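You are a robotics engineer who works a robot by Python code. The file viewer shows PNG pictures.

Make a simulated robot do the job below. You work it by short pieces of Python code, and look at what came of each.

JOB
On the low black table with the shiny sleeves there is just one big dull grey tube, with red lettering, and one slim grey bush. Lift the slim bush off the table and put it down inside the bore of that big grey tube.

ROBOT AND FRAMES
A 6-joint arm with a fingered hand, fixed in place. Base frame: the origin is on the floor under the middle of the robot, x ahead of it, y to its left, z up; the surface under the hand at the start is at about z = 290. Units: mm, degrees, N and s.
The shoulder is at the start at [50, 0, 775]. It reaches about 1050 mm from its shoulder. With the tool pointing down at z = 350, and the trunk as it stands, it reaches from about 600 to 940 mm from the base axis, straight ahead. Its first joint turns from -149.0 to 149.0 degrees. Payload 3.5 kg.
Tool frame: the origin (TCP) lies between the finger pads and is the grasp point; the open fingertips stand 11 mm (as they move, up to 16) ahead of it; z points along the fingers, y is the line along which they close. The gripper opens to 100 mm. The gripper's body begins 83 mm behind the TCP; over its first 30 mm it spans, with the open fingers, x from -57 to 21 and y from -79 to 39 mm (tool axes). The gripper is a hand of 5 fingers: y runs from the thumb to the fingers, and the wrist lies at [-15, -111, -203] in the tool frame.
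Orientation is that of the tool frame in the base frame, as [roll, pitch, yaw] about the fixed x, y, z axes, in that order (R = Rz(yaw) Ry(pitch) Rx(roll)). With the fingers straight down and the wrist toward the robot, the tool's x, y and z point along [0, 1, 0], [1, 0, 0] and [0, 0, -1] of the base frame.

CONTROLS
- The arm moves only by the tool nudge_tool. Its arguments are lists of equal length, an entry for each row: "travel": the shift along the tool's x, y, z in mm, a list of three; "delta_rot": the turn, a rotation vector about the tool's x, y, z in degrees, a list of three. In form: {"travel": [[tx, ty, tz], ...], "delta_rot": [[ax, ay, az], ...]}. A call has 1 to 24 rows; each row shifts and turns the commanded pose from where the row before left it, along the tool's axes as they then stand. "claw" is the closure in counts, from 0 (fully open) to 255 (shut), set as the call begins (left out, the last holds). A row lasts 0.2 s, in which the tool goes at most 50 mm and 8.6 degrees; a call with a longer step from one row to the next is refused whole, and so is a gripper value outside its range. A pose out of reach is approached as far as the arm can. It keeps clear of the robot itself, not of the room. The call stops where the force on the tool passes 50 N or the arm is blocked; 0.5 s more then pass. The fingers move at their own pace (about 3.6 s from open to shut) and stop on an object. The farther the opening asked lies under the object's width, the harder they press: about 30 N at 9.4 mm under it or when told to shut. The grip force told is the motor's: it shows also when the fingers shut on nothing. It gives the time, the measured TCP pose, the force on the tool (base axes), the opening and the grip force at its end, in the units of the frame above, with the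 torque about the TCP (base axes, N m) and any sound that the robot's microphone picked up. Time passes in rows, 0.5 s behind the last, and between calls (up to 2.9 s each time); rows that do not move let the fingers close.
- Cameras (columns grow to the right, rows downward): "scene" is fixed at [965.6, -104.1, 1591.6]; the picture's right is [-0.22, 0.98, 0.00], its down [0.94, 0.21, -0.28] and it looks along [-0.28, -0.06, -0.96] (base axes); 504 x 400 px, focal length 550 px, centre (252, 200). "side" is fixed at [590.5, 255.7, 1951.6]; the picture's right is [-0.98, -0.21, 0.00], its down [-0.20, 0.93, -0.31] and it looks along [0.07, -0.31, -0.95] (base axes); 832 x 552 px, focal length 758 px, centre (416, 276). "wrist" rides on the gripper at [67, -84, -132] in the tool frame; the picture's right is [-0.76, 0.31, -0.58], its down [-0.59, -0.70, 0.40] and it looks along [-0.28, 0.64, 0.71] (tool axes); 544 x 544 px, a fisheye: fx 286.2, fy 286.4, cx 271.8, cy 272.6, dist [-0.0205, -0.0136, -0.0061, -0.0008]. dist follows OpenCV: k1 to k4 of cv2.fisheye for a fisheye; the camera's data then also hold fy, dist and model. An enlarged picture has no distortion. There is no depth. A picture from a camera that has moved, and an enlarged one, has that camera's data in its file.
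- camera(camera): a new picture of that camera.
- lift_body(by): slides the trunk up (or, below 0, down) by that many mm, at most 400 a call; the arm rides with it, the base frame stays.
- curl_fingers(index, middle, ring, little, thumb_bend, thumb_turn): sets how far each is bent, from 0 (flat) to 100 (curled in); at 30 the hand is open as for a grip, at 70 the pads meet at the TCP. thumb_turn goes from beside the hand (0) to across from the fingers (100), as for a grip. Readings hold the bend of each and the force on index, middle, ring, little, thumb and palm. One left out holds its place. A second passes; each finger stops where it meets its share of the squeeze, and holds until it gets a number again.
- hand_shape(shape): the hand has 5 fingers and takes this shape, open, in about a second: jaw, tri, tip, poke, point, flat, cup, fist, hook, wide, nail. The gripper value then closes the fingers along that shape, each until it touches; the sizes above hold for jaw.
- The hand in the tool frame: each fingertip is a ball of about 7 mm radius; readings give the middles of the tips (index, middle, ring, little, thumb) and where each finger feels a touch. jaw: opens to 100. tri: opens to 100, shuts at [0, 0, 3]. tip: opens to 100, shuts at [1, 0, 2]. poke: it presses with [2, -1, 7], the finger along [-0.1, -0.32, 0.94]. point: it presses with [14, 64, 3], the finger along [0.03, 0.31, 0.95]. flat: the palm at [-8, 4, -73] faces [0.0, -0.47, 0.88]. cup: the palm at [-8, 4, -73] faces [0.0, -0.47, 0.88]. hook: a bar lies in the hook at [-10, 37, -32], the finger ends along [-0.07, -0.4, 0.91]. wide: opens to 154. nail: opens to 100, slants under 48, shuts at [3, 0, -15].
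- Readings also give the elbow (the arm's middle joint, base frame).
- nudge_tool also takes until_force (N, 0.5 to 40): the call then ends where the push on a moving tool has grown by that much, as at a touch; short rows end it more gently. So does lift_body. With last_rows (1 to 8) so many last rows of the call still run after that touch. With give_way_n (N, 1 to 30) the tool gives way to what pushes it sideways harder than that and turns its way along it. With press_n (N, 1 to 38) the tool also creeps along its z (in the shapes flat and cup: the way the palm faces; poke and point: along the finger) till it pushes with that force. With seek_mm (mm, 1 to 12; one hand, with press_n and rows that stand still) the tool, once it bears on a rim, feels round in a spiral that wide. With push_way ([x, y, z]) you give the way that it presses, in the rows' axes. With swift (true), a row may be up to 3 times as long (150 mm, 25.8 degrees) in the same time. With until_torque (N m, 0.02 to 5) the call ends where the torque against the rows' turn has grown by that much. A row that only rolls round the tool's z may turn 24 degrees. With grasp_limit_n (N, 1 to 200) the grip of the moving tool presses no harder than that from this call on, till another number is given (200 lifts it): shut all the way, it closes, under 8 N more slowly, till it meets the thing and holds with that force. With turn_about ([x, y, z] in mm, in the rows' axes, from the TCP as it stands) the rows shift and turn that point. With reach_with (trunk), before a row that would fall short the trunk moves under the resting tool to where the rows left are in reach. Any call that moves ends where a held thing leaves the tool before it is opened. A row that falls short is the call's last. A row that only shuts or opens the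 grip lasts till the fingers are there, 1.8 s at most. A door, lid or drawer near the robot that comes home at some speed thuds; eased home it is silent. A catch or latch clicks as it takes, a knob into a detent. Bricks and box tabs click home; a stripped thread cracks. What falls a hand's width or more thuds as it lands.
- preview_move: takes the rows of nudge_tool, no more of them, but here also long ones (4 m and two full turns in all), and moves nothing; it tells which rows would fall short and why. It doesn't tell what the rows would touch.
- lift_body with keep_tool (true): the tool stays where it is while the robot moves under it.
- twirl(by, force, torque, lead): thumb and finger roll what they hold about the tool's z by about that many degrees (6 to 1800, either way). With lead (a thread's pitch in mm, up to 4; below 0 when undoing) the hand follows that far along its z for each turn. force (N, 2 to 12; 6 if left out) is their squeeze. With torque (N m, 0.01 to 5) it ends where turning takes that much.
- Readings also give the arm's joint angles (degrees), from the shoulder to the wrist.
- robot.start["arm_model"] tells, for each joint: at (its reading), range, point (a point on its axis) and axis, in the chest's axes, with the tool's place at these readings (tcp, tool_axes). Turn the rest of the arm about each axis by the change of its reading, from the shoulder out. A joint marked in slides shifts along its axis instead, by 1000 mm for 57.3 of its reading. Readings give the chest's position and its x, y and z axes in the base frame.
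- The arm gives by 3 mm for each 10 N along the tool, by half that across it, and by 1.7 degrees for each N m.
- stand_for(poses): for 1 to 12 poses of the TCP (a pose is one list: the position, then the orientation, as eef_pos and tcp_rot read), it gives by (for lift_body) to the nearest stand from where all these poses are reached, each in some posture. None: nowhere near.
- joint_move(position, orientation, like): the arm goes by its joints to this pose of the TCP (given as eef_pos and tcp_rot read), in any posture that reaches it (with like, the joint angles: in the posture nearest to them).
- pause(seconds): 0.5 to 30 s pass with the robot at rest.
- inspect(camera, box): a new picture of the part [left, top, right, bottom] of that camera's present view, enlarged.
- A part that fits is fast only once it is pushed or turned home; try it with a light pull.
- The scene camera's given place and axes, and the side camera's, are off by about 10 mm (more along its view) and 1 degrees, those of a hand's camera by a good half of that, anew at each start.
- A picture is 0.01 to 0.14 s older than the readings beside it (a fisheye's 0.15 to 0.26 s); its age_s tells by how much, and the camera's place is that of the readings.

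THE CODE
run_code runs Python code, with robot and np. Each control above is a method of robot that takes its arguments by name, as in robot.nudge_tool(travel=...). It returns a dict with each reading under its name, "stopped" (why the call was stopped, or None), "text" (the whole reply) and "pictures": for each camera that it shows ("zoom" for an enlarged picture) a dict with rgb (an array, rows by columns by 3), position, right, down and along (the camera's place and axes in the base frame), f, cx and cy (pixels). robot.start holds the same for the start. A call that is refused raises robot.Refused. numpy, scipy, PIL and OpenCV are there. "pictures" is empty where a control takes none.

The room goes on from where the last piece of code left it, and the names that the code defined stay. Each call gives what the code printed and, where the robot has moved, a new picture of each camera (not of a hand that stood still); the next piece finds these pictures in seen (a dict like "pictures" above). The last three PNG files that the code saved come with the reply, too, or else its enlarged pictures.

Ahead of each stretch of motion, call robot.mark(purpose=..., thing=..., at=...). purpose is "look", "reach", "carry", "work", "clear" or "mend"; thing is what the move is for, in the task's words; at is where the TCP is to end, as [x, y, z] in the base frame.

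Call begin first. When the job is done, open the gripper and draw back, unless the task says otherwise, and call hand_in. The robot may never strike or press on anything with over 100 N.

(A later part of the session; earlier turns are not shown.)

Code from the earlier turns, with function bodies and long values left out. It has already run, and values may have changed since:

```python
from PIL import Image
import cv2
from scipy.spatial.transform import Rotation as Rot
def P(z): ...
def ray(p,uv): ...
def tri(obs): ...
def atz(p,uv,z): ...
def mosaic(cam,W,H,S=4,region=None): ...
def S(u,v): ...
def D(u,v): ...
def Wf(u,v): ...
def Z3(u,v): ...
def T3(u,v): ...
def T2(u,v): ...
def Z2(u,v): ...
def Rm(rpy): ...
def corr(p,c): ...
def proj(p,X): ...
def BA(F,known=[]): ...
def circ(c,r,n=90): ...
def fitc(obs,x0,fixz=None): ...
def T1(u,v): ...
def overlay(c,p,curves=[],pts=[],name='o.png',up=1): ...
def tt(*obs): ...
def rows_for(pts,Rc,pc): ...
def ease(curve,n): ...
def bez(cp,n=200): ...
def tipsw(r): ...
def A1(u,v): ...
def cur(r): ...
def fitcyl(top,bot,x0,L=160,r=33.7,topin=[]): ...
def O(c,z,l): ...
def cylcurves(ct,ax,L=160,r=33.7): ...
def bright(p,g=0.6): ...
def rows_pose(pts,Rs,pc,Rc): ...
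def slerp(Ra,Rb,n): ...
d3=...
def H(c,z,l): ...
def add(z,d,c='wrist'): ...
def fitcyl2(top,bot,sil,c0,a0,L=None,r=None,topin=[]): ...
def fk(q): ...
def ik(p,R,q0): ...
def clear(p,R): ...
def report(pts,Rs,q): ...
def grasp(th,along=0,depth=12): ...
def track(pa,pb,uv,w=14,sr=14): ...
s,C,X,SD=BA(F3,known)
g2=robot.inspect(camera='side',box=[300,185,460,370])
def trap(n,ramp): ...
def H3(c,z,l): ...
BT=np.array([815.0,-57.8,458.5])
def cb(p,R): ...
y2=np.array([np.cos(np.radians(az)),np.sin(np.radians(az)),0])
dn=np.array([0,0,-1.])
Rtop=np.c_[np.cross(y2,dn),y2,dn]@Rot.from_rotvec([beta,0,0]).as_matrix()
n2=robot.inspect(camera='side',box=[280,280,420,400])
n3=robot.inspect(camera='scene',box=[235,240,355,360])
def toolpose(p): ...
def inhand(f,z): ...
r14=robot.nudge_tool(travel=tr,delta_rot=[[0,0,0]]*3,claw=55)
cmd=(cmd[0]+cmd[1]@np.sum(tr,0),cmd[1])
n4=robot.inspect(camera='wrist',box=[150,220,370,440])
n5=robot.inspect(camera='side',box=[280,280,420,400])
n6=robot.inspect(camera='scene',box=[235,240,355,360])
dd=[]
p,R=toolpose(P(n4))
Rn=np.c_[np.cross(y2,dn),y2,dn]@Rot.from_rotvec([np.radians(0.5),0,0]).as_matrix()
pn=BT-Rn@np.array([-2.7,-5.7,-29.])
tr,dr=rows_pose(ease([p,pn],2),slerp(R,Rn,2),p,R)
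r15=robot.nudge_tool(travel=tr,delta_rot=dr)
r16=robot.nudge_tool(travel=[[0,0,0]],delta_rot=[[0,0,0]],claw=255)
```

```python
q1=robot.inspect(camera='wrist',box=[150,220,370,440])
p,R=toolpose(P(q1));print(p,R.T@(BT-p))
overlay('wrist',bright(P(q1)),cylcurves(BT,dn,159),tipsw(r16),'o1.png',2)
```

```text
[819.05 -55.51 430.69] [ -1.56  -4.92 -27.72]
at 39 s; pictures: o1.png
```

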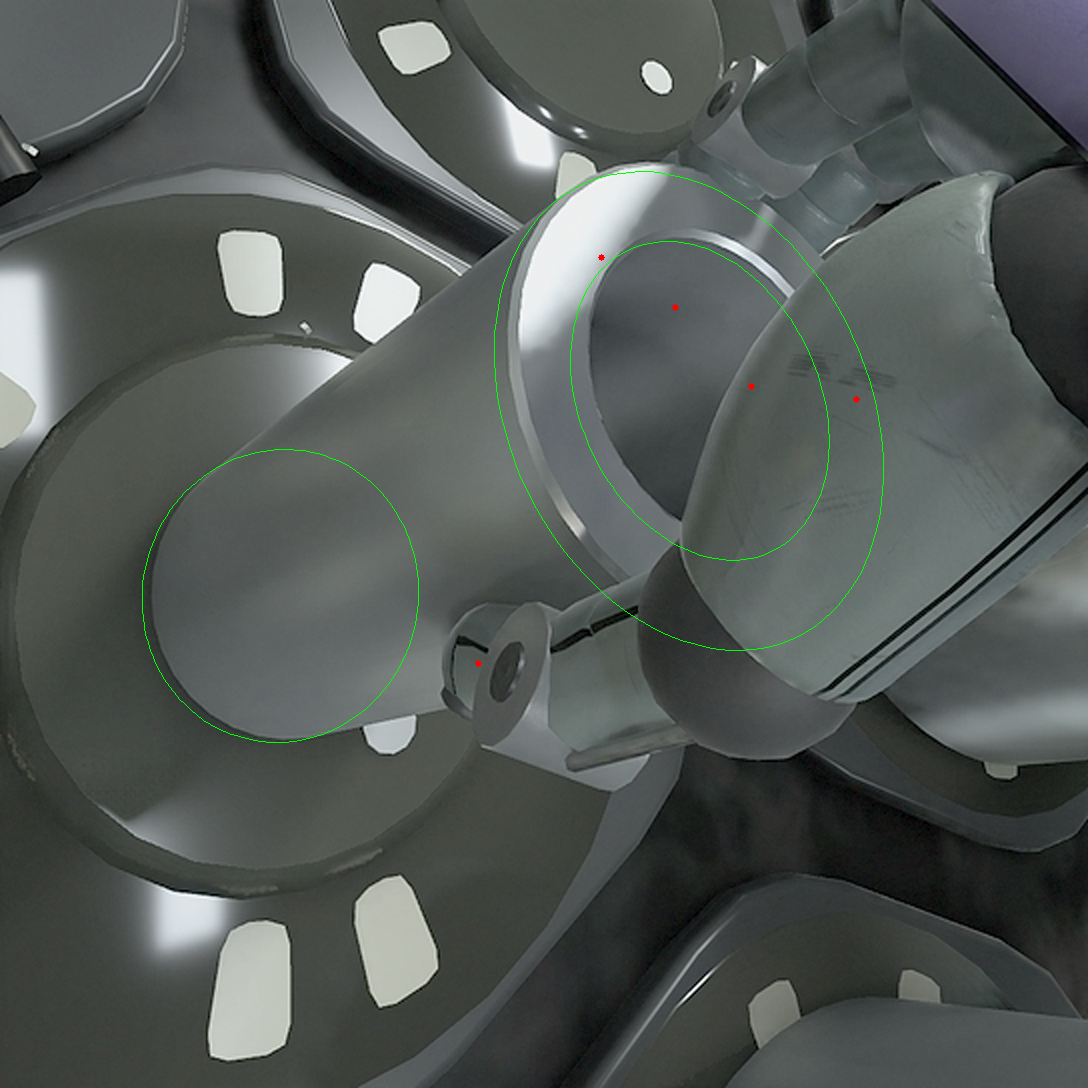

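```python
robot.mark(purpose='carry',thing='slim grey bush',at=[759,-301,429])
pc,Rc=cur(r16)
tr=[(Rc.T@np.array([0,0,d])).tolist() for d in (1.5,3,4,3.5,2,0,0,0,0)]
r17=robot.nudge_tool(travel=tr,delta_rot=[[0,0,0]]*len(tr));print(r17['text'])
```

```text
time: 40.7
eef_pos: [819.5, -53.3, 443.4]
tcp_rot: [-179.1, 0.0, 99.9]
wrist_force: [-0.4, 0.1, -8.9]
mean force: [0.19, -0.07, -8.85]
ft_torque: [0.01, -0.02, 0.0]
gripper_width: 45.0
grasp_force: 30.1
shape: jaw
bend: [49.0, 49.0, 57.0, 56.0, 50.0, 99.0]
finger forces: [22.0, 11.7, 4.1, 0.0, 32.7, 0.1]
fingertips: [[4.9, 32.9, 3.9], [-11.9, 33.7, 4.3], [-28.5, 23.7, 0.9], [-41.6, 25.7, -10.9], [2.1, -38.8, 5.2]]
touch: [[4.8, 29.8, 4.0], [-10.1, 30.3, 3.6], [-24.5, 20.3, -0.1], -, [2.2, -35.0, 3.8]]
joint angles: [7.5, 78.7, 0.0, 11.7, 14.6, -44.7, -24.6]
elbow: [618.8, -74.9, 660.2]
joints allow a turn about the tool's z of: [120.0, -80.0]
trunk travel left (down, up): [-270.0, 440.0]
chest position: [1.5, -0.1, 783.0]
chest axes: [[1.0, 0.0, -0.0018], [0.0, 1.0, -0.0004], [0.0018, 0.0004, 1.0]]
at 41 s; pictures: scene, wrist, side
```

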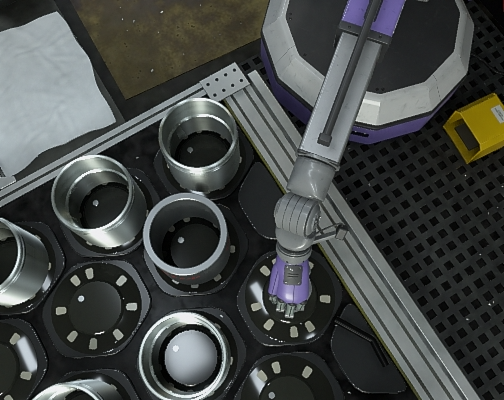

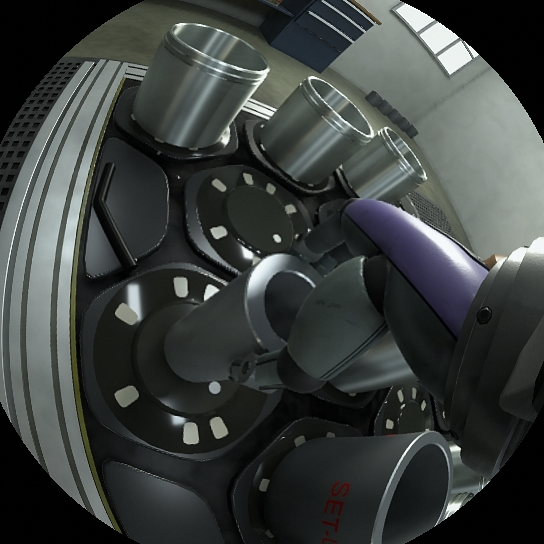

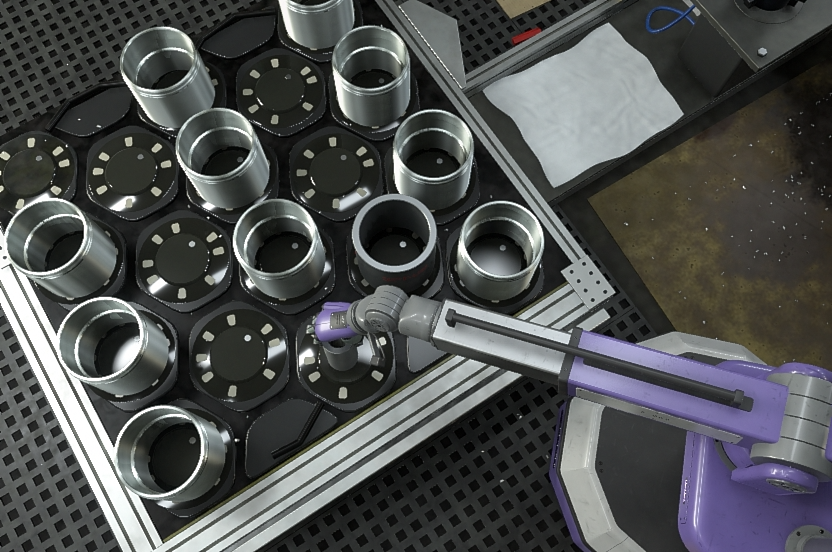

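```python
q2=robot.inspect(camera='wrist',box=[150,220,370,440]);q2s=robot.inspect(camera='side',box=[280,280,420,400])
def cmp(za,zb,name):
    A=cv2.cvtColor(bright(P(za))['rgb'],cv2.COLOR_RGB2GRAY);B=cv2.cvtColor(bright(P(zb))['rgb'],cv2.COLOR_RGB2GRAY)
    Image.fromarray(np.dstack([A,B,B])).resize((1088,1088),Image.BICUBIC).save(name)
cmp(q1,q2,'o1.png');overlay('wrist',bright(P(q2)),[],tipsw(r17),'o2.png',2);overlay('side',bright(P(q2s)),[],[],'o3.png',1)
```

```text
at 41 s; pictures: o1.png, o2.png, o3.png
```

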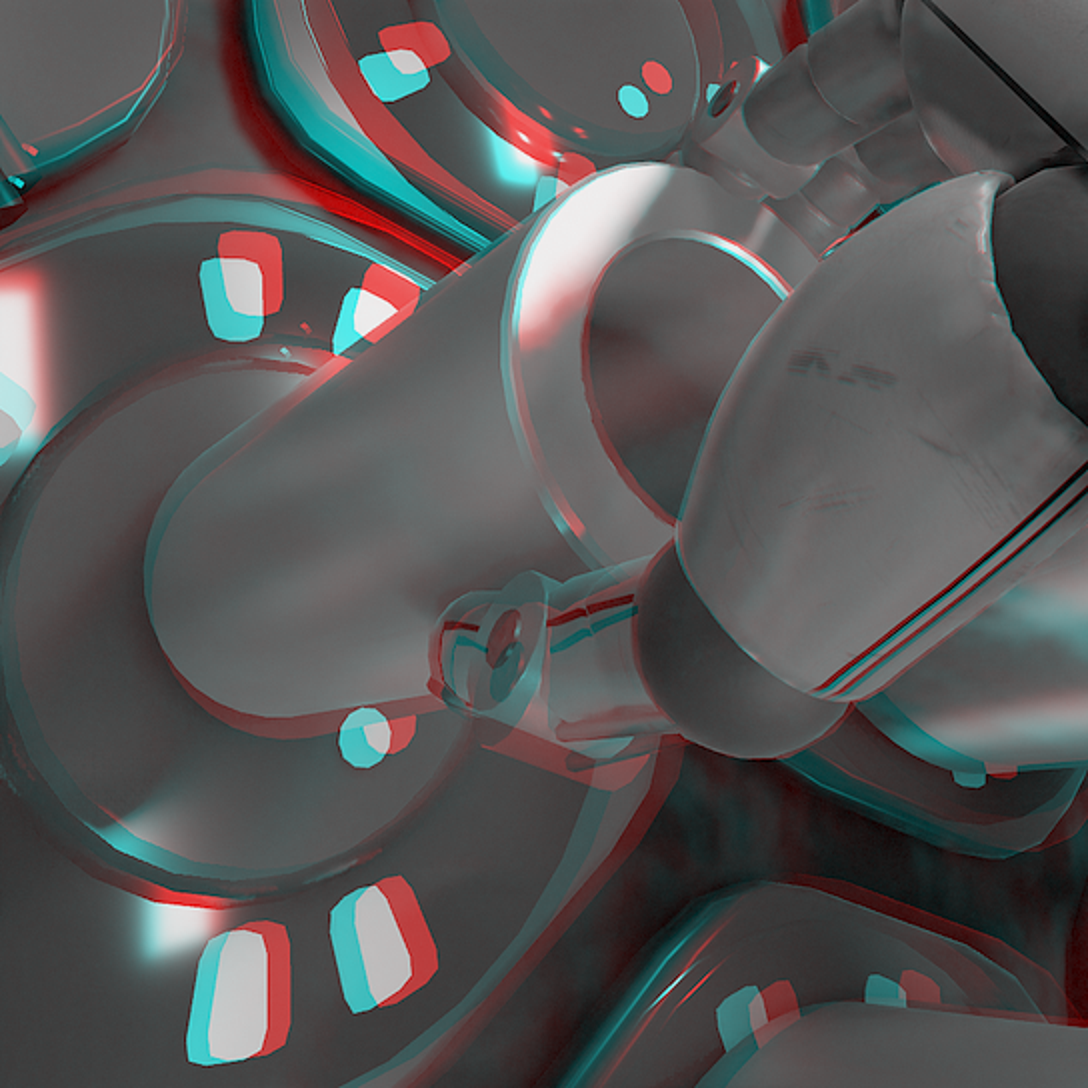

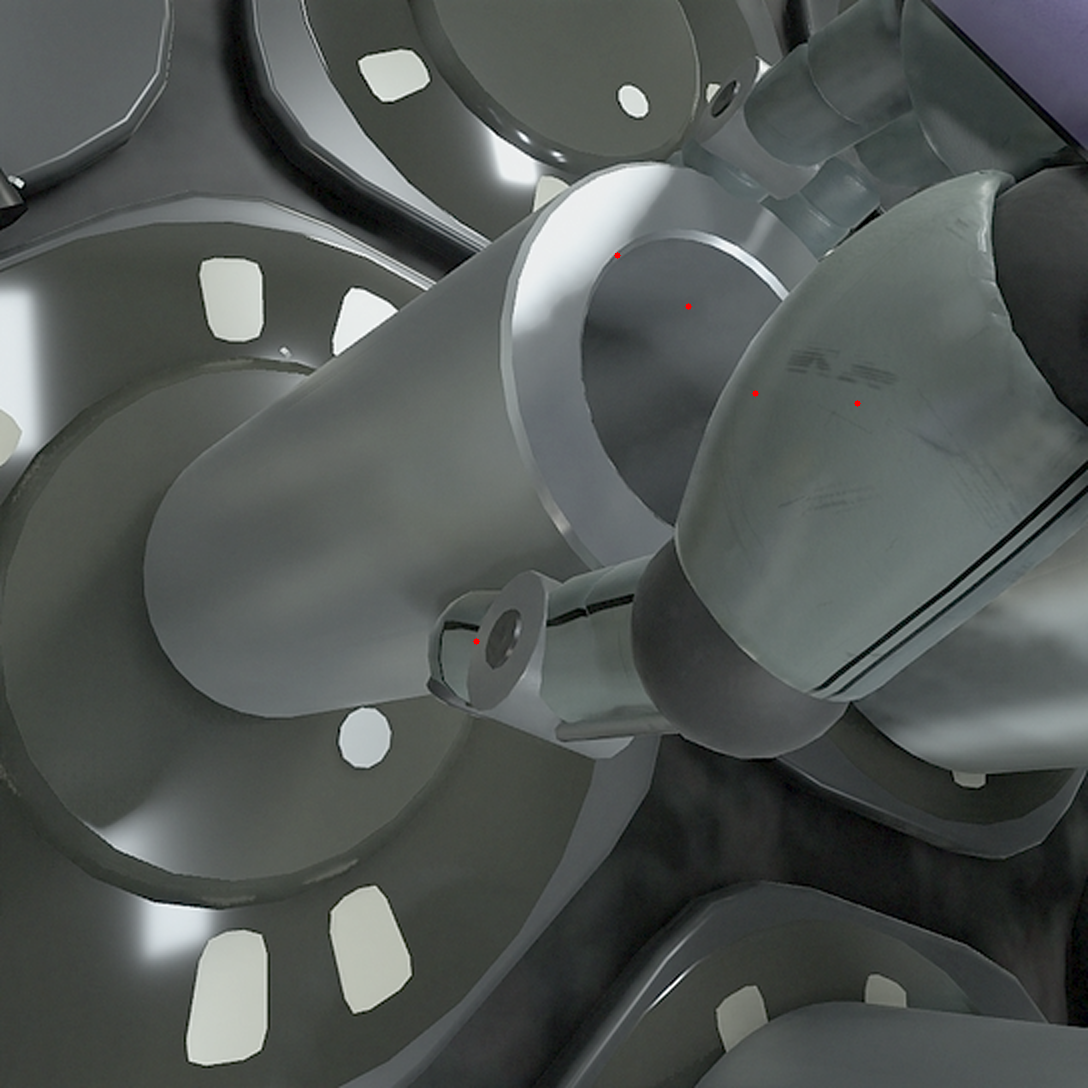

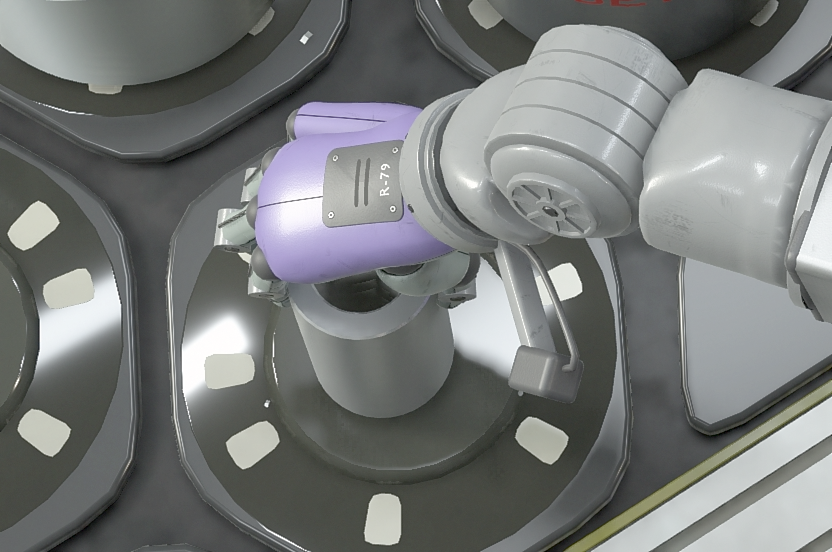

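```python
for i in range(2):
    r18=robot.pause(seconds=1.5);print(r18['time'],r18['stopped'],r18['gripper_width'],r18['bend'],r18['finger forces'],r18['fingertips'],r18.get('touch'),r18.get('mean force'))
    if r18['stopped'] or r18['fingertips'][4][0]>4.5: break
q3=robot.inspect(camera='wrist',box=[150,220,370,440]);cmp(q2,q3,'o1.png')
```

```text
42.2 None 44.8 [49.0, 48.0, 56.0, 56.0, 50.0, 100.0] [21.7, 11.8, 4.8, 0.0, 33.4, 0.0] [[4.9, 32.9, 3.9], [-11.9, 33.7, 4.3], [-28.4, 25.7, 0.4], [-41.6, 25.7, -10.9], [-0.9, -38.6, 3.2]] [[4.6, 29.0, 3.6], [-9.8, 29.4, 3.7], [-26.2, 20.3, 0.1], None, [0.3, -35.0, 4.0]] [-0.13, 0.2, -8.9]
43.7 None 44.8 [49.0, 48.0, 56.0, 56.0, 50.0, 100.0] [21.8, 11.8, 4.8, 0.0, 33.3, 0.0] [[4.9, 32.9, 3.9], [-11.9, 33.7, 4.3], [-28.4, 25.7, 0.4], [-41.6, 25.7, -10.9], [-0.9, -38.6, 3.2]] [[4.6, 30.0, 4.3], [-10.1, 29.8, 3.9], [-26.4, 21.1, 0.7], None, [0.4, -35.0, 4.6]] [-0.22, 0.01, -8.62]
at 44 s; pictures: scene, wrist, side, o1.png
```

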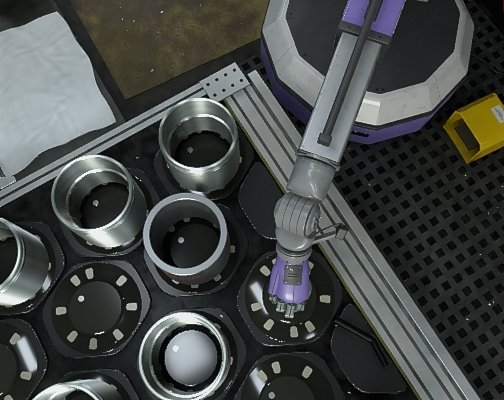

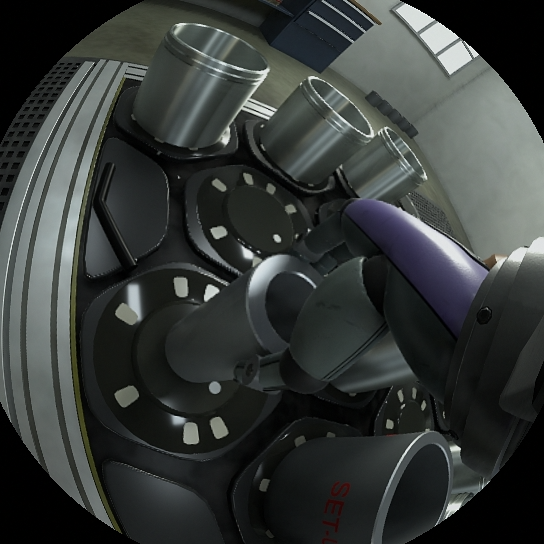

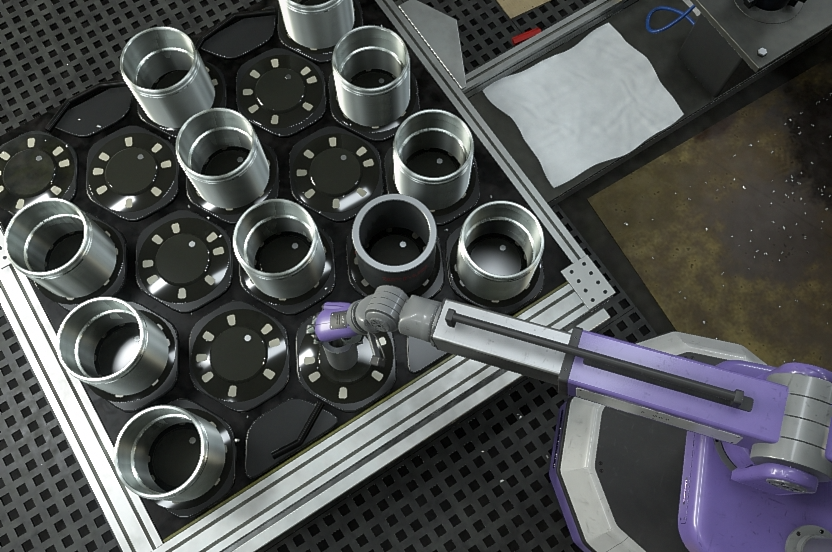

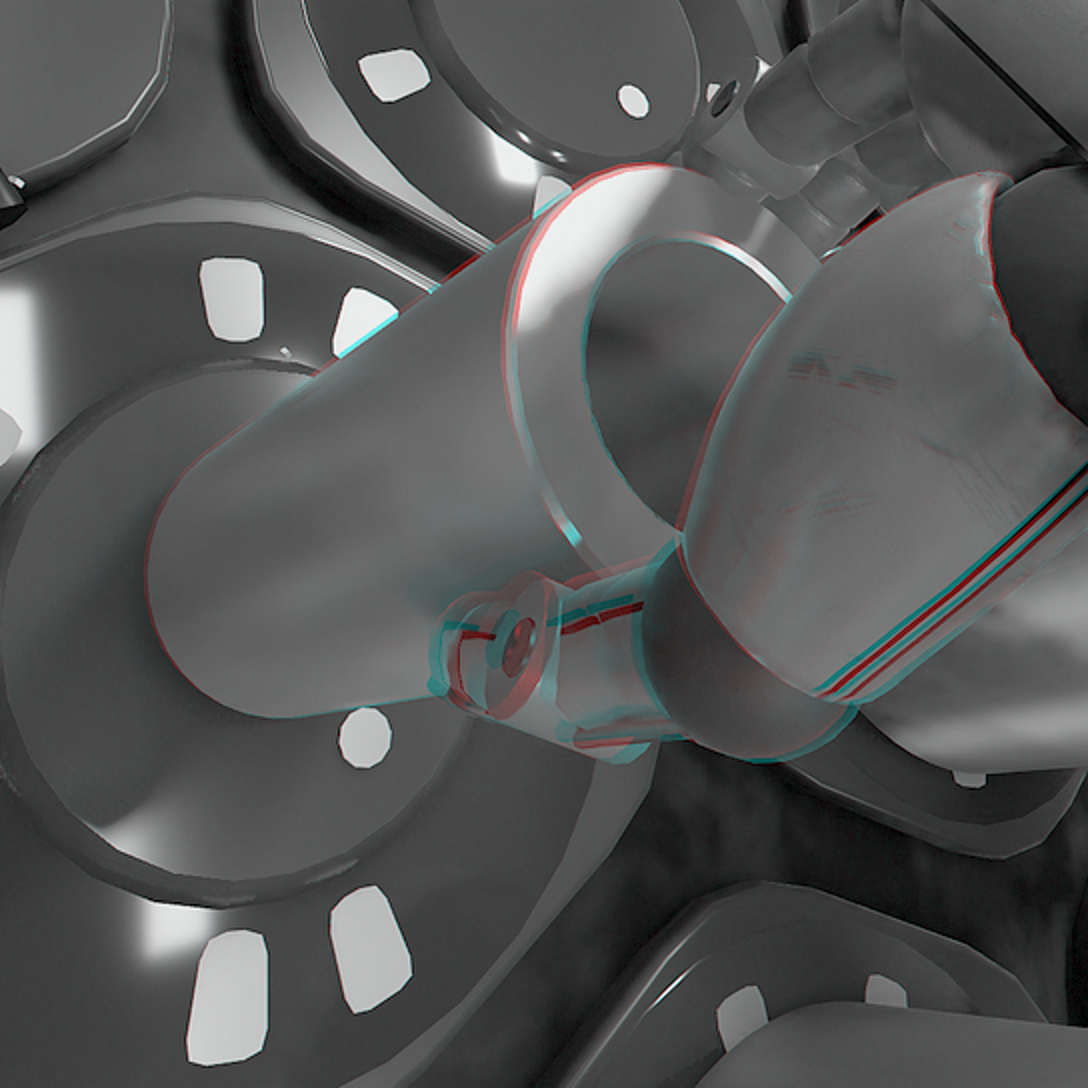

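```python
f17=fitcyl2(H('wrist',q2,[(501,350),(524,460),(551,517),(590,566),(530,228)]),H('wrist',q2,[(145,570),(170,488),(185,672)]),H('wrist',q2,[(345,352),(425,289),(490,242),(335,710),(425,696)]),BT+[0,0,14],[0,0,-1],159,33.7,topin=H('wrist',q2,[(582,350),(616,470),(670,523)]))
top_t,ax_t=inhand(f17,q2)
tb=fitc(H('side',g2,[(666,290),(1171,290),(925,52),(920,522)])+H('scene',d3,[(246,400),(764,390),(510,139),(500,647)]),[750,-305,450,90]);print(tb)
pc,Rc=cur(r18);axw=Rc@ax_t;bot_t=top_t+159*ax_t
Rt=Rot.from_euler('z',-10,degrees=True).as_matrix()@Rot.from_rotvec(0.8*np.cross(axw,dn)).as_matrix()@Rc
tube=np.array([756.,-306.])
end=np.r_[tube,478]-Rt@bot_t
cv=bez([pc,[pc[0],pc[1],630],[pc[0]-10,pc[1]-40,630],[end[0],end[1],635],end],400)
Lc=np.r_[0,np.cumsum(np.linalg.norm(np.diff(cv,axis=0),axis=1))]
pts=np.c_[[np.interp(trap(24,4)*Lc[-1],Lc,cv[:,i]) for i in range(3)]].T;Rs=slerp(Rc,Rt,24)
print([(round(np.linalg.norm((p+R@bot_t)[:2]-tube)),round((p+R@bot_t)[2])) for p,R in zip(pts,Rs)])
tr,dr=rows_pose(pts,Rs,pc,Rc);print(np.linalg.norm(tr,axis=1).max())
ok=all((p+R@bot_t)[2]>475 or np.linalg.norm((p+R@bot_t)[:2]-tube)>160 for p,R in zip(pts,Rs))
pv=robot.preview_move(travel=tr,delta_rot=dr)['text'];print(ok,pv)
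if ok and pv.startswith('every'):
    robot.mark(purpose='carry',thing='slim grey bush',at=[round(end[0]),round(end[1]),429])
    r19=robot.nudge_tool(travel=tr,delta_rot=dr);print(r19['text']);cmd=(pts[-1],Rs[-1])
```

```text
tcp [819.35 -54.04 443.38] [-179.34   -0.06   99.88] top [ -0.66  -5.27 -31.6 ] tilt [0.7  2.77] at tips [-0.24 -3.6   3.  ] err 0.53 world [814.63 -55.57 475.04] [1.95 1.11]
(array([ 756.41, -307.56,  450.52,   89.72]), np.float64(0.21667203340331298))
[(262, 320), (262, 329), (261, 342), (261, 359), (259, 378), (256, 397), (252, 415), (245, 433), (235, 450), (223, 464), (207, 475), (190, 483), (171, 489), (152, 493), (133, 496), (114, 497), (95, 498), (76, 497), (56, 496), (37, 494), (21, 491), (8, 487), (2, 482), (0, 478)]
19.133864272540453
True every row is in reach
fingertips at the last pose, as now bent (base frame): [[792.0, -302.0, 599.0], [793.0, -319.0, 599.0], [784.0, -335.0, 604.0], [785.0, -349.0, 615.0], [720.0, -308.0, 602.0]]
time: 49.0
eef_pos: [761.3, -309.2, 604.3]
tcp_rot: [-177.8, 0.4, 89.8]
wrist_force: [-0.4, 0.0, -9.3]
ft_torque: [-0.04, -0.05, -0.01]
gripper_width: 44.1
grasp_force: 30.3
shape: jaw
bend: [49.0, 48.0, 56.0, 56.0, 50.0, 99.0]
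finger forces: [23.4, 13.0, 2.4, 0.0, 32.8, 0.0]
fingertips: [[6.0, 32.9, 4.6], [-10.7, 33.4, 4.8], [-27.3, 25.0, 0.6], [-41.6, 25.7, -10.9], [1.1, -38.8, 4.1]]
touch: [[5.0, 28.8, 3.4], [-9.1, 31.4, 4.9], [-24.9, 20.2, 0.7], -, [2.6, -34.0, 3.7]]
joint angles: [28.0, 92.4, 0.0, 11.8, 17.3, -61.7, -32.0]
elbow: [568.0, -273.2, 799.0]
joints allow a turn about the tool's z of: [130.0, -50.0]
trunk travel left (down, up): [-270.0, 440.0]
chest position: [1.1, -0.3, 783.3]
chest axes: [[1.0, 0.0, -0.0016], [0.0, 1.0, 0.0004], [0.0016, -0.0004, 1.0]]
at 49 s; pictures: scene, wrist, side
```

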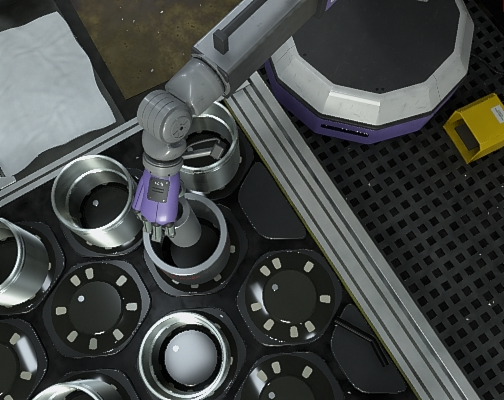

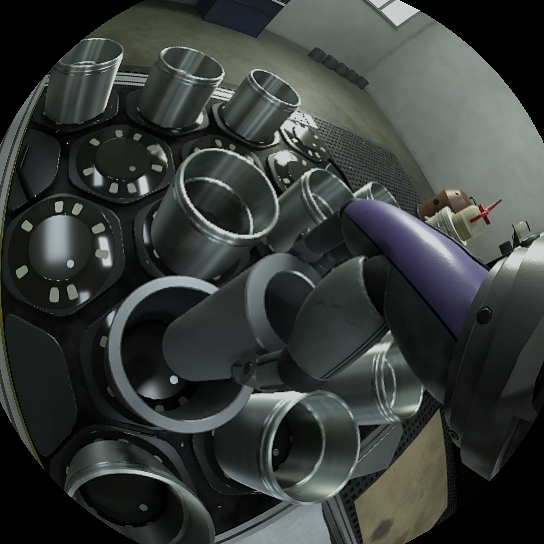

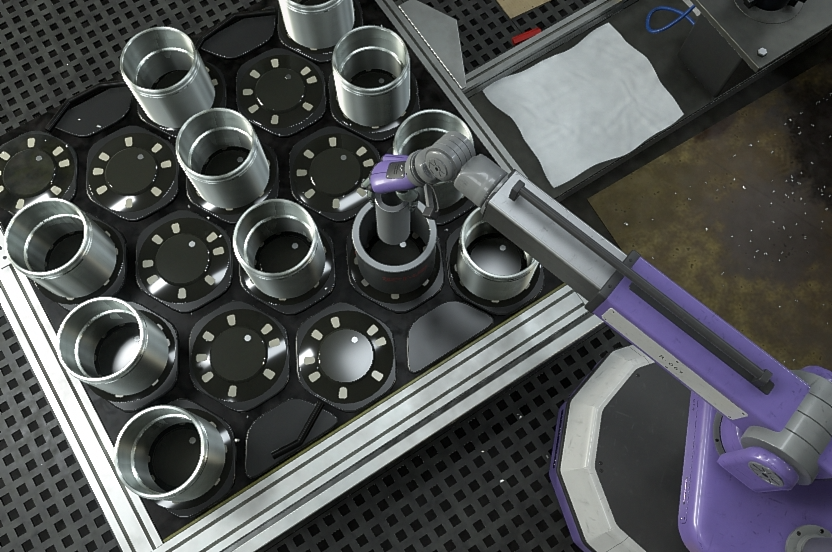

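```python
q4=robot.inspect(camera='wrist',box=[150,220,370,440]);cmp(q3,q4,'o1.png')
u2=robot.inspect(camera='side',box=[335,160,465,300]);u3=robot.inspect(camera='scene',box=[120,170,250,300])
pc,Rc=cur(r19);cu=cylcurves(pc+Rc@top_t,Rc@ax_t,159)+[circ([*tb[0][:2],451],76)]
print(pc+Rc@top_t,pc+Rc@bot_t)
overlay('side',bright(P(u2)),cu,[],'o2.png',2);overlay('scene',bright(P(u3)),cu,[],'o3.png',2)
```

```text
[ 757.24 -309.63  636.09] [ 758.83 -308.81  477.1 ]
at 49 s; pictures: o1.png, o2.png, o3.png
```

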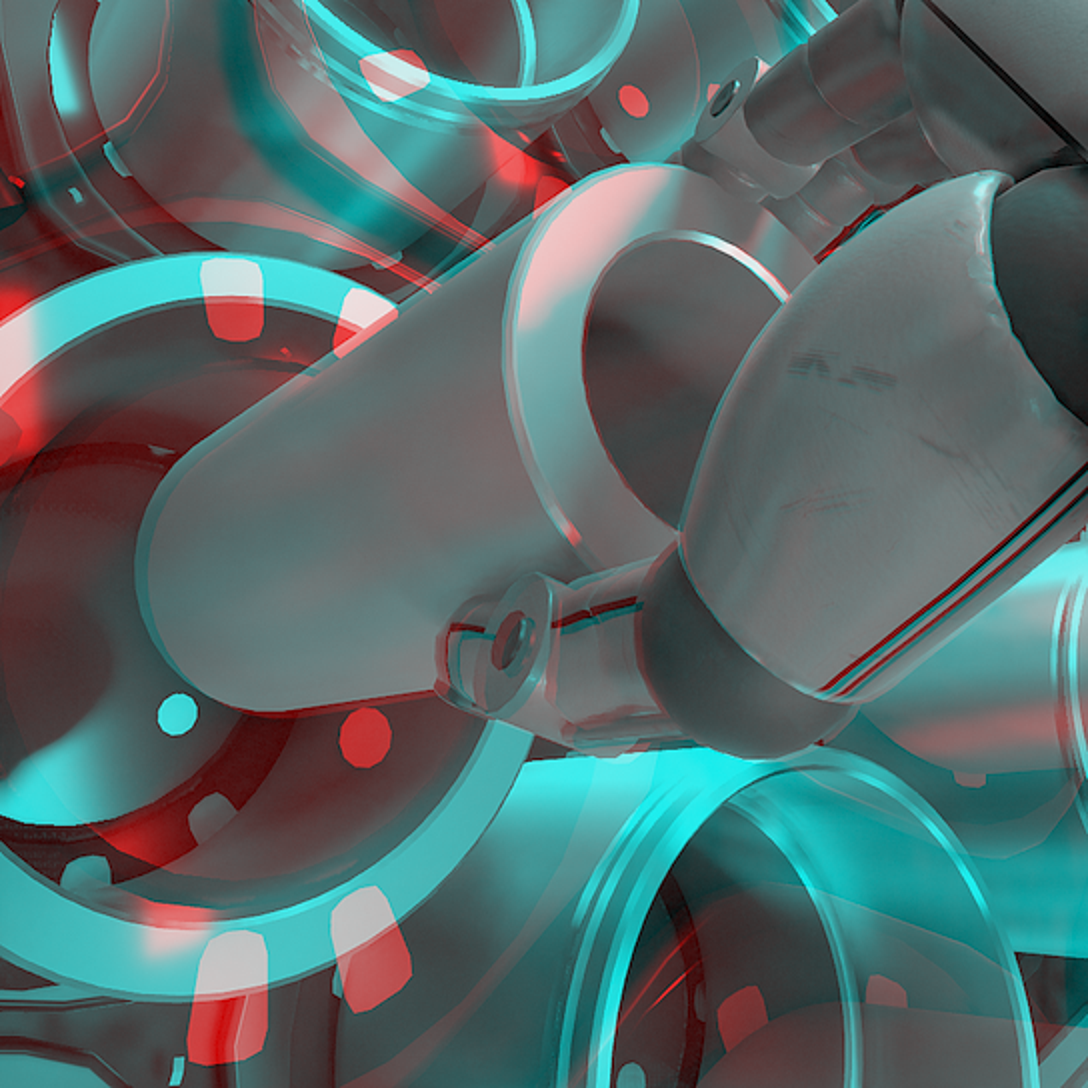

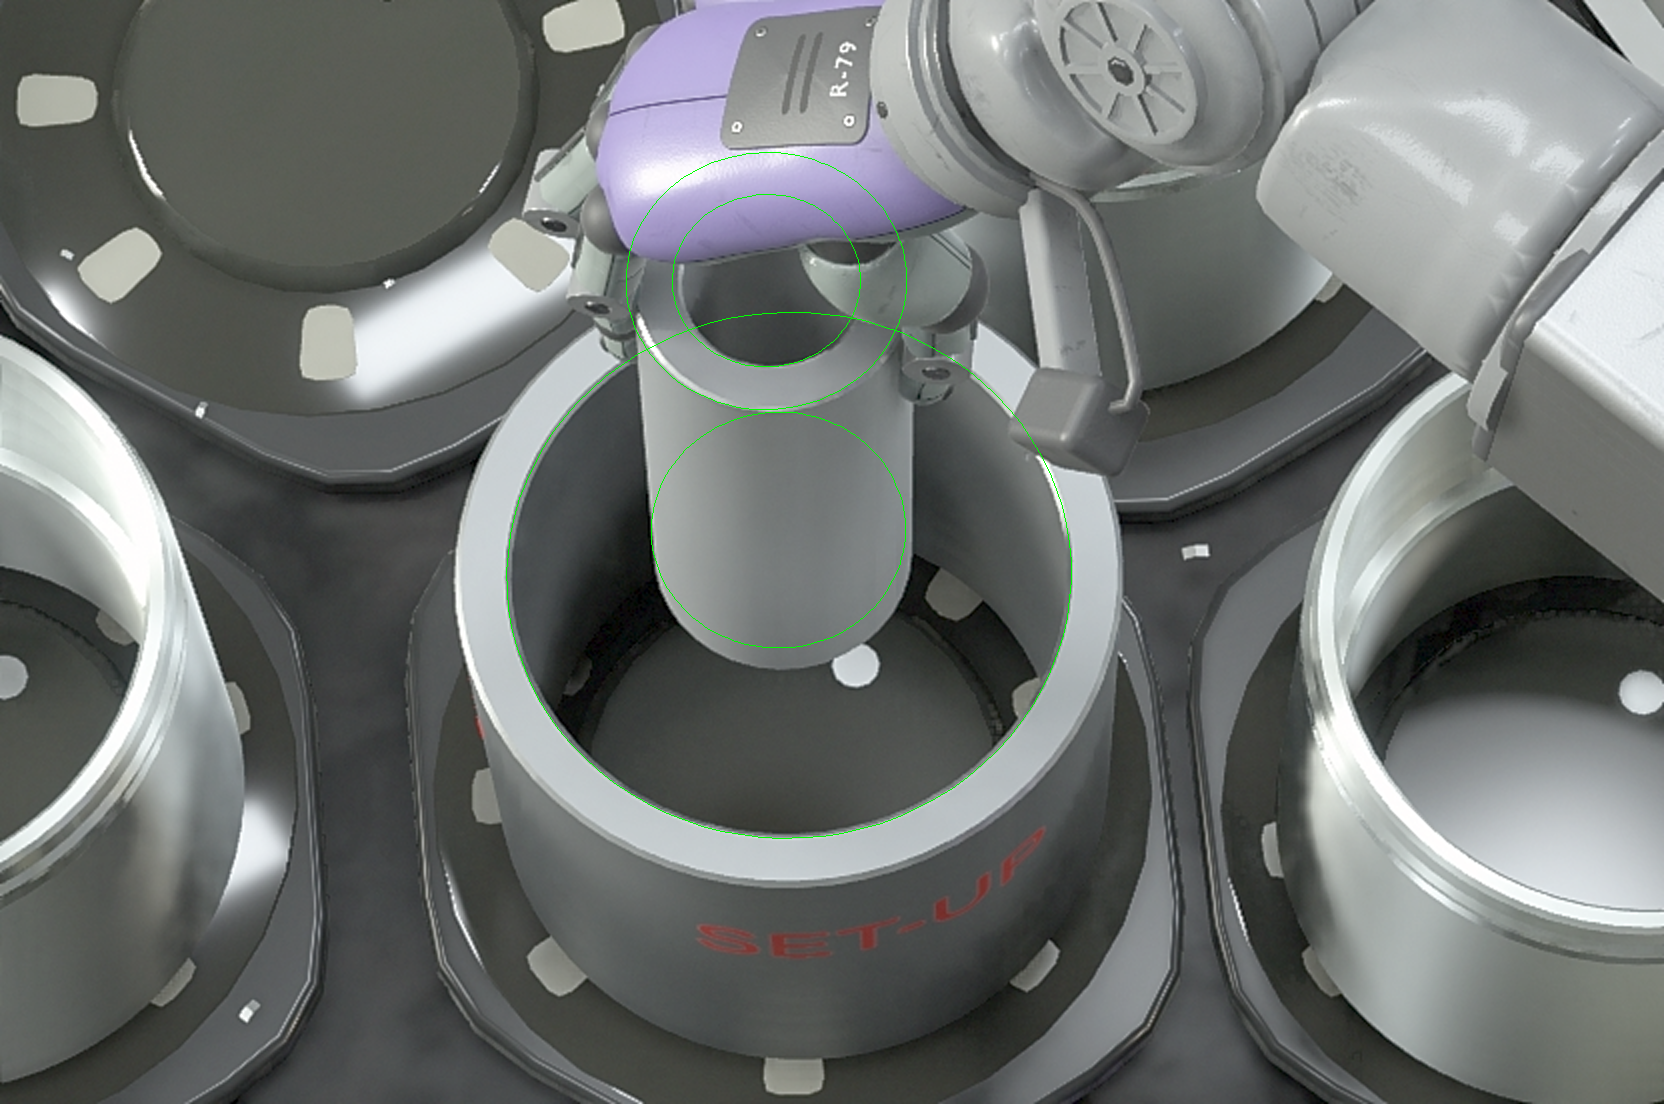

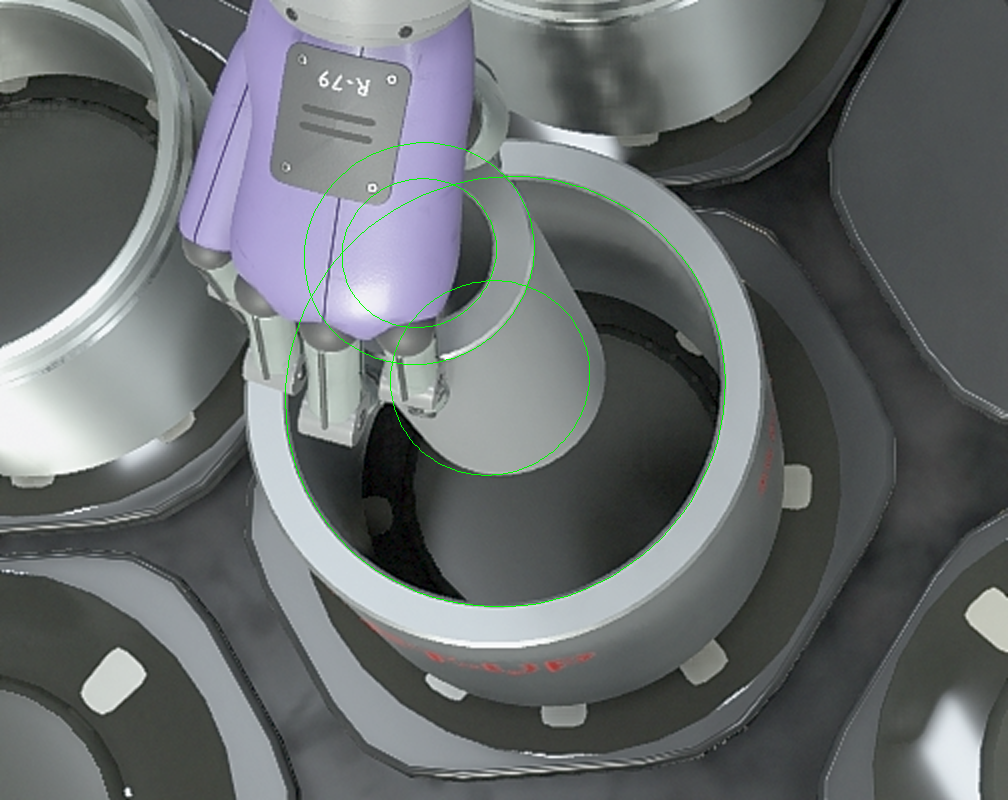

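```python
pc,Rc=cur(r19)
Rd=Rot.from_euler('x',-1.5,degrees=True).as_matrix()@Rc
e_=np.array([758.,-301.5,439.])
ts=trap(14,3);pts=[pc+(e_-pc)*t for t in ts]
tr,dr=rows_pose(pts,slerp(Rc,Rd,14),pc,Rc)
robot.mark(purpose='carry',thing='slim grey bush',at=[758,-301.5,428])
r20=robot.nudge_tool(travel=tr,delta_rot=dr);print(r20['eef_pos'],r20['wrist_force'],r20['finger forces'],r20['stopped'])
if r20['stopped'] is None and r20['wrist_force'][2]<-6:
    tr=[(Rd.T@np.array([0,0,-2.])).tolist()]*9
    r21=robot.nudge_tool(travel=tr,delta_rot=[[0,0,0]]*9,until_force=9);print(r21['text'])
```

```text
[756.4, -299.0, 438.6] [0.4, 0.2, -8.8] [23.5, 13.1, 1.7, 0.0, 32.7, 0.0] None
time: 54.2
eef_pos: [756.8, -299.5, 432.0]
tcp_rot: [-177.8, 1.8, 89.8]
wrist_force: [0.1, 1.0, -6.2]
ft_torque: [-0.04, 0.05, 0.0]
gripper_width: 44.4
grasp_force: 29.8
shape: jaw
bend: [49.0, 48.0, 55.0, 56.0, 50.0, 100.0]
finger forces: [23.6, 13.5, 1.6, 0.0, 33.0, 0.0]
fingertips: [[6.0, 32.9, 4.6], [-10.7, 33.4, 4.8], [-26.8, 25.3, 1.3], [-41.6, 25.7, -10.9], [1.1, -38.8, 4.1]]
touch: [[4.8, 29.6, 4.2], [-9.2, 30.9, 5.1], [-23.6, 21.8, 1.8], -, [1.9, -33.7, 3.4]]
joint angles: [27.1, 78.0, 0.0, 12.1, 18.7, -47.1, -36.5]
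elbow: [566.5, -263.3, 650.9]
joints allow a turn about the tool's z of: [130.0, -70.0]
trunk travel left (down, up): [-270.0, 440.0]
chest position: [0.9, -0.2, 783.2]
chest axes: [[1.0, 0.0, -0.0013], [0.0, 1.0, 0.0002], [0.0013, -0.0002, 1.0]]
stopped in row 7: the force on the tool changed by as much as was asked; the commanded pose now lies on the row's line, as far along as the tool got
at 54 s; pictures: scene, wrist, side
```

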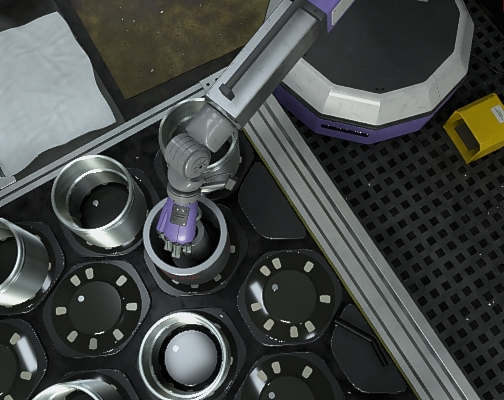

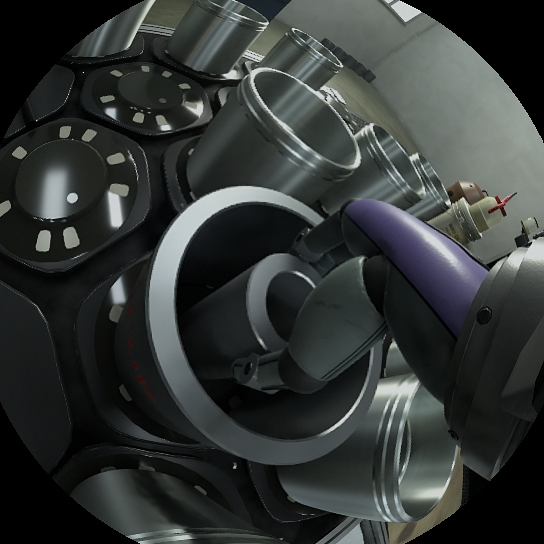

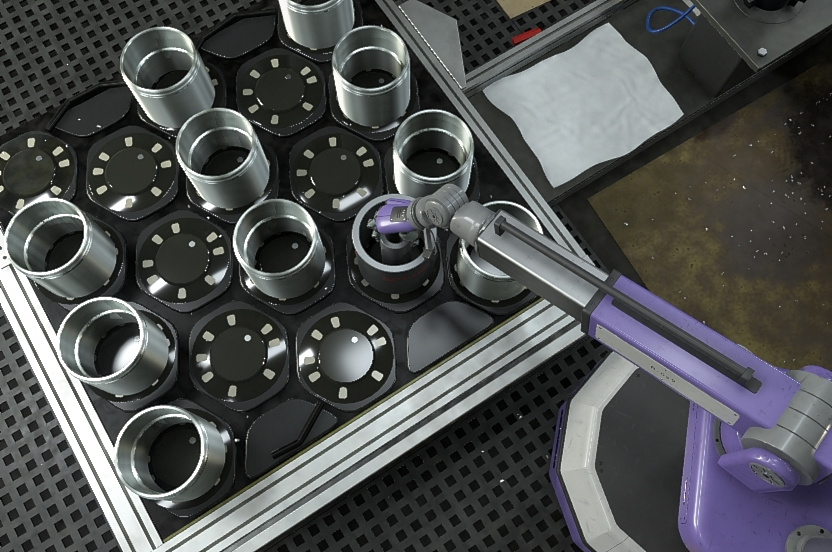

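```python
q5=robot.inspect(camera='wrist',box=[130,190,400,460]);u2=robot.inspect(camera='side',box=[335,170,465,300]);u3=robot.inspect(camera='scene',box=[120,170,250,300])
overlay('wrist',bright(P(q5)),[],[],'o1.png',2);overlay('side',bright(P(u2)),[],[],'o2.png',1);overlay('scene',bright(P(u3)),[],[],'o3.png',2)
```

```text
at 54 s; pictures: o1.png, o2.png, o3.png
```

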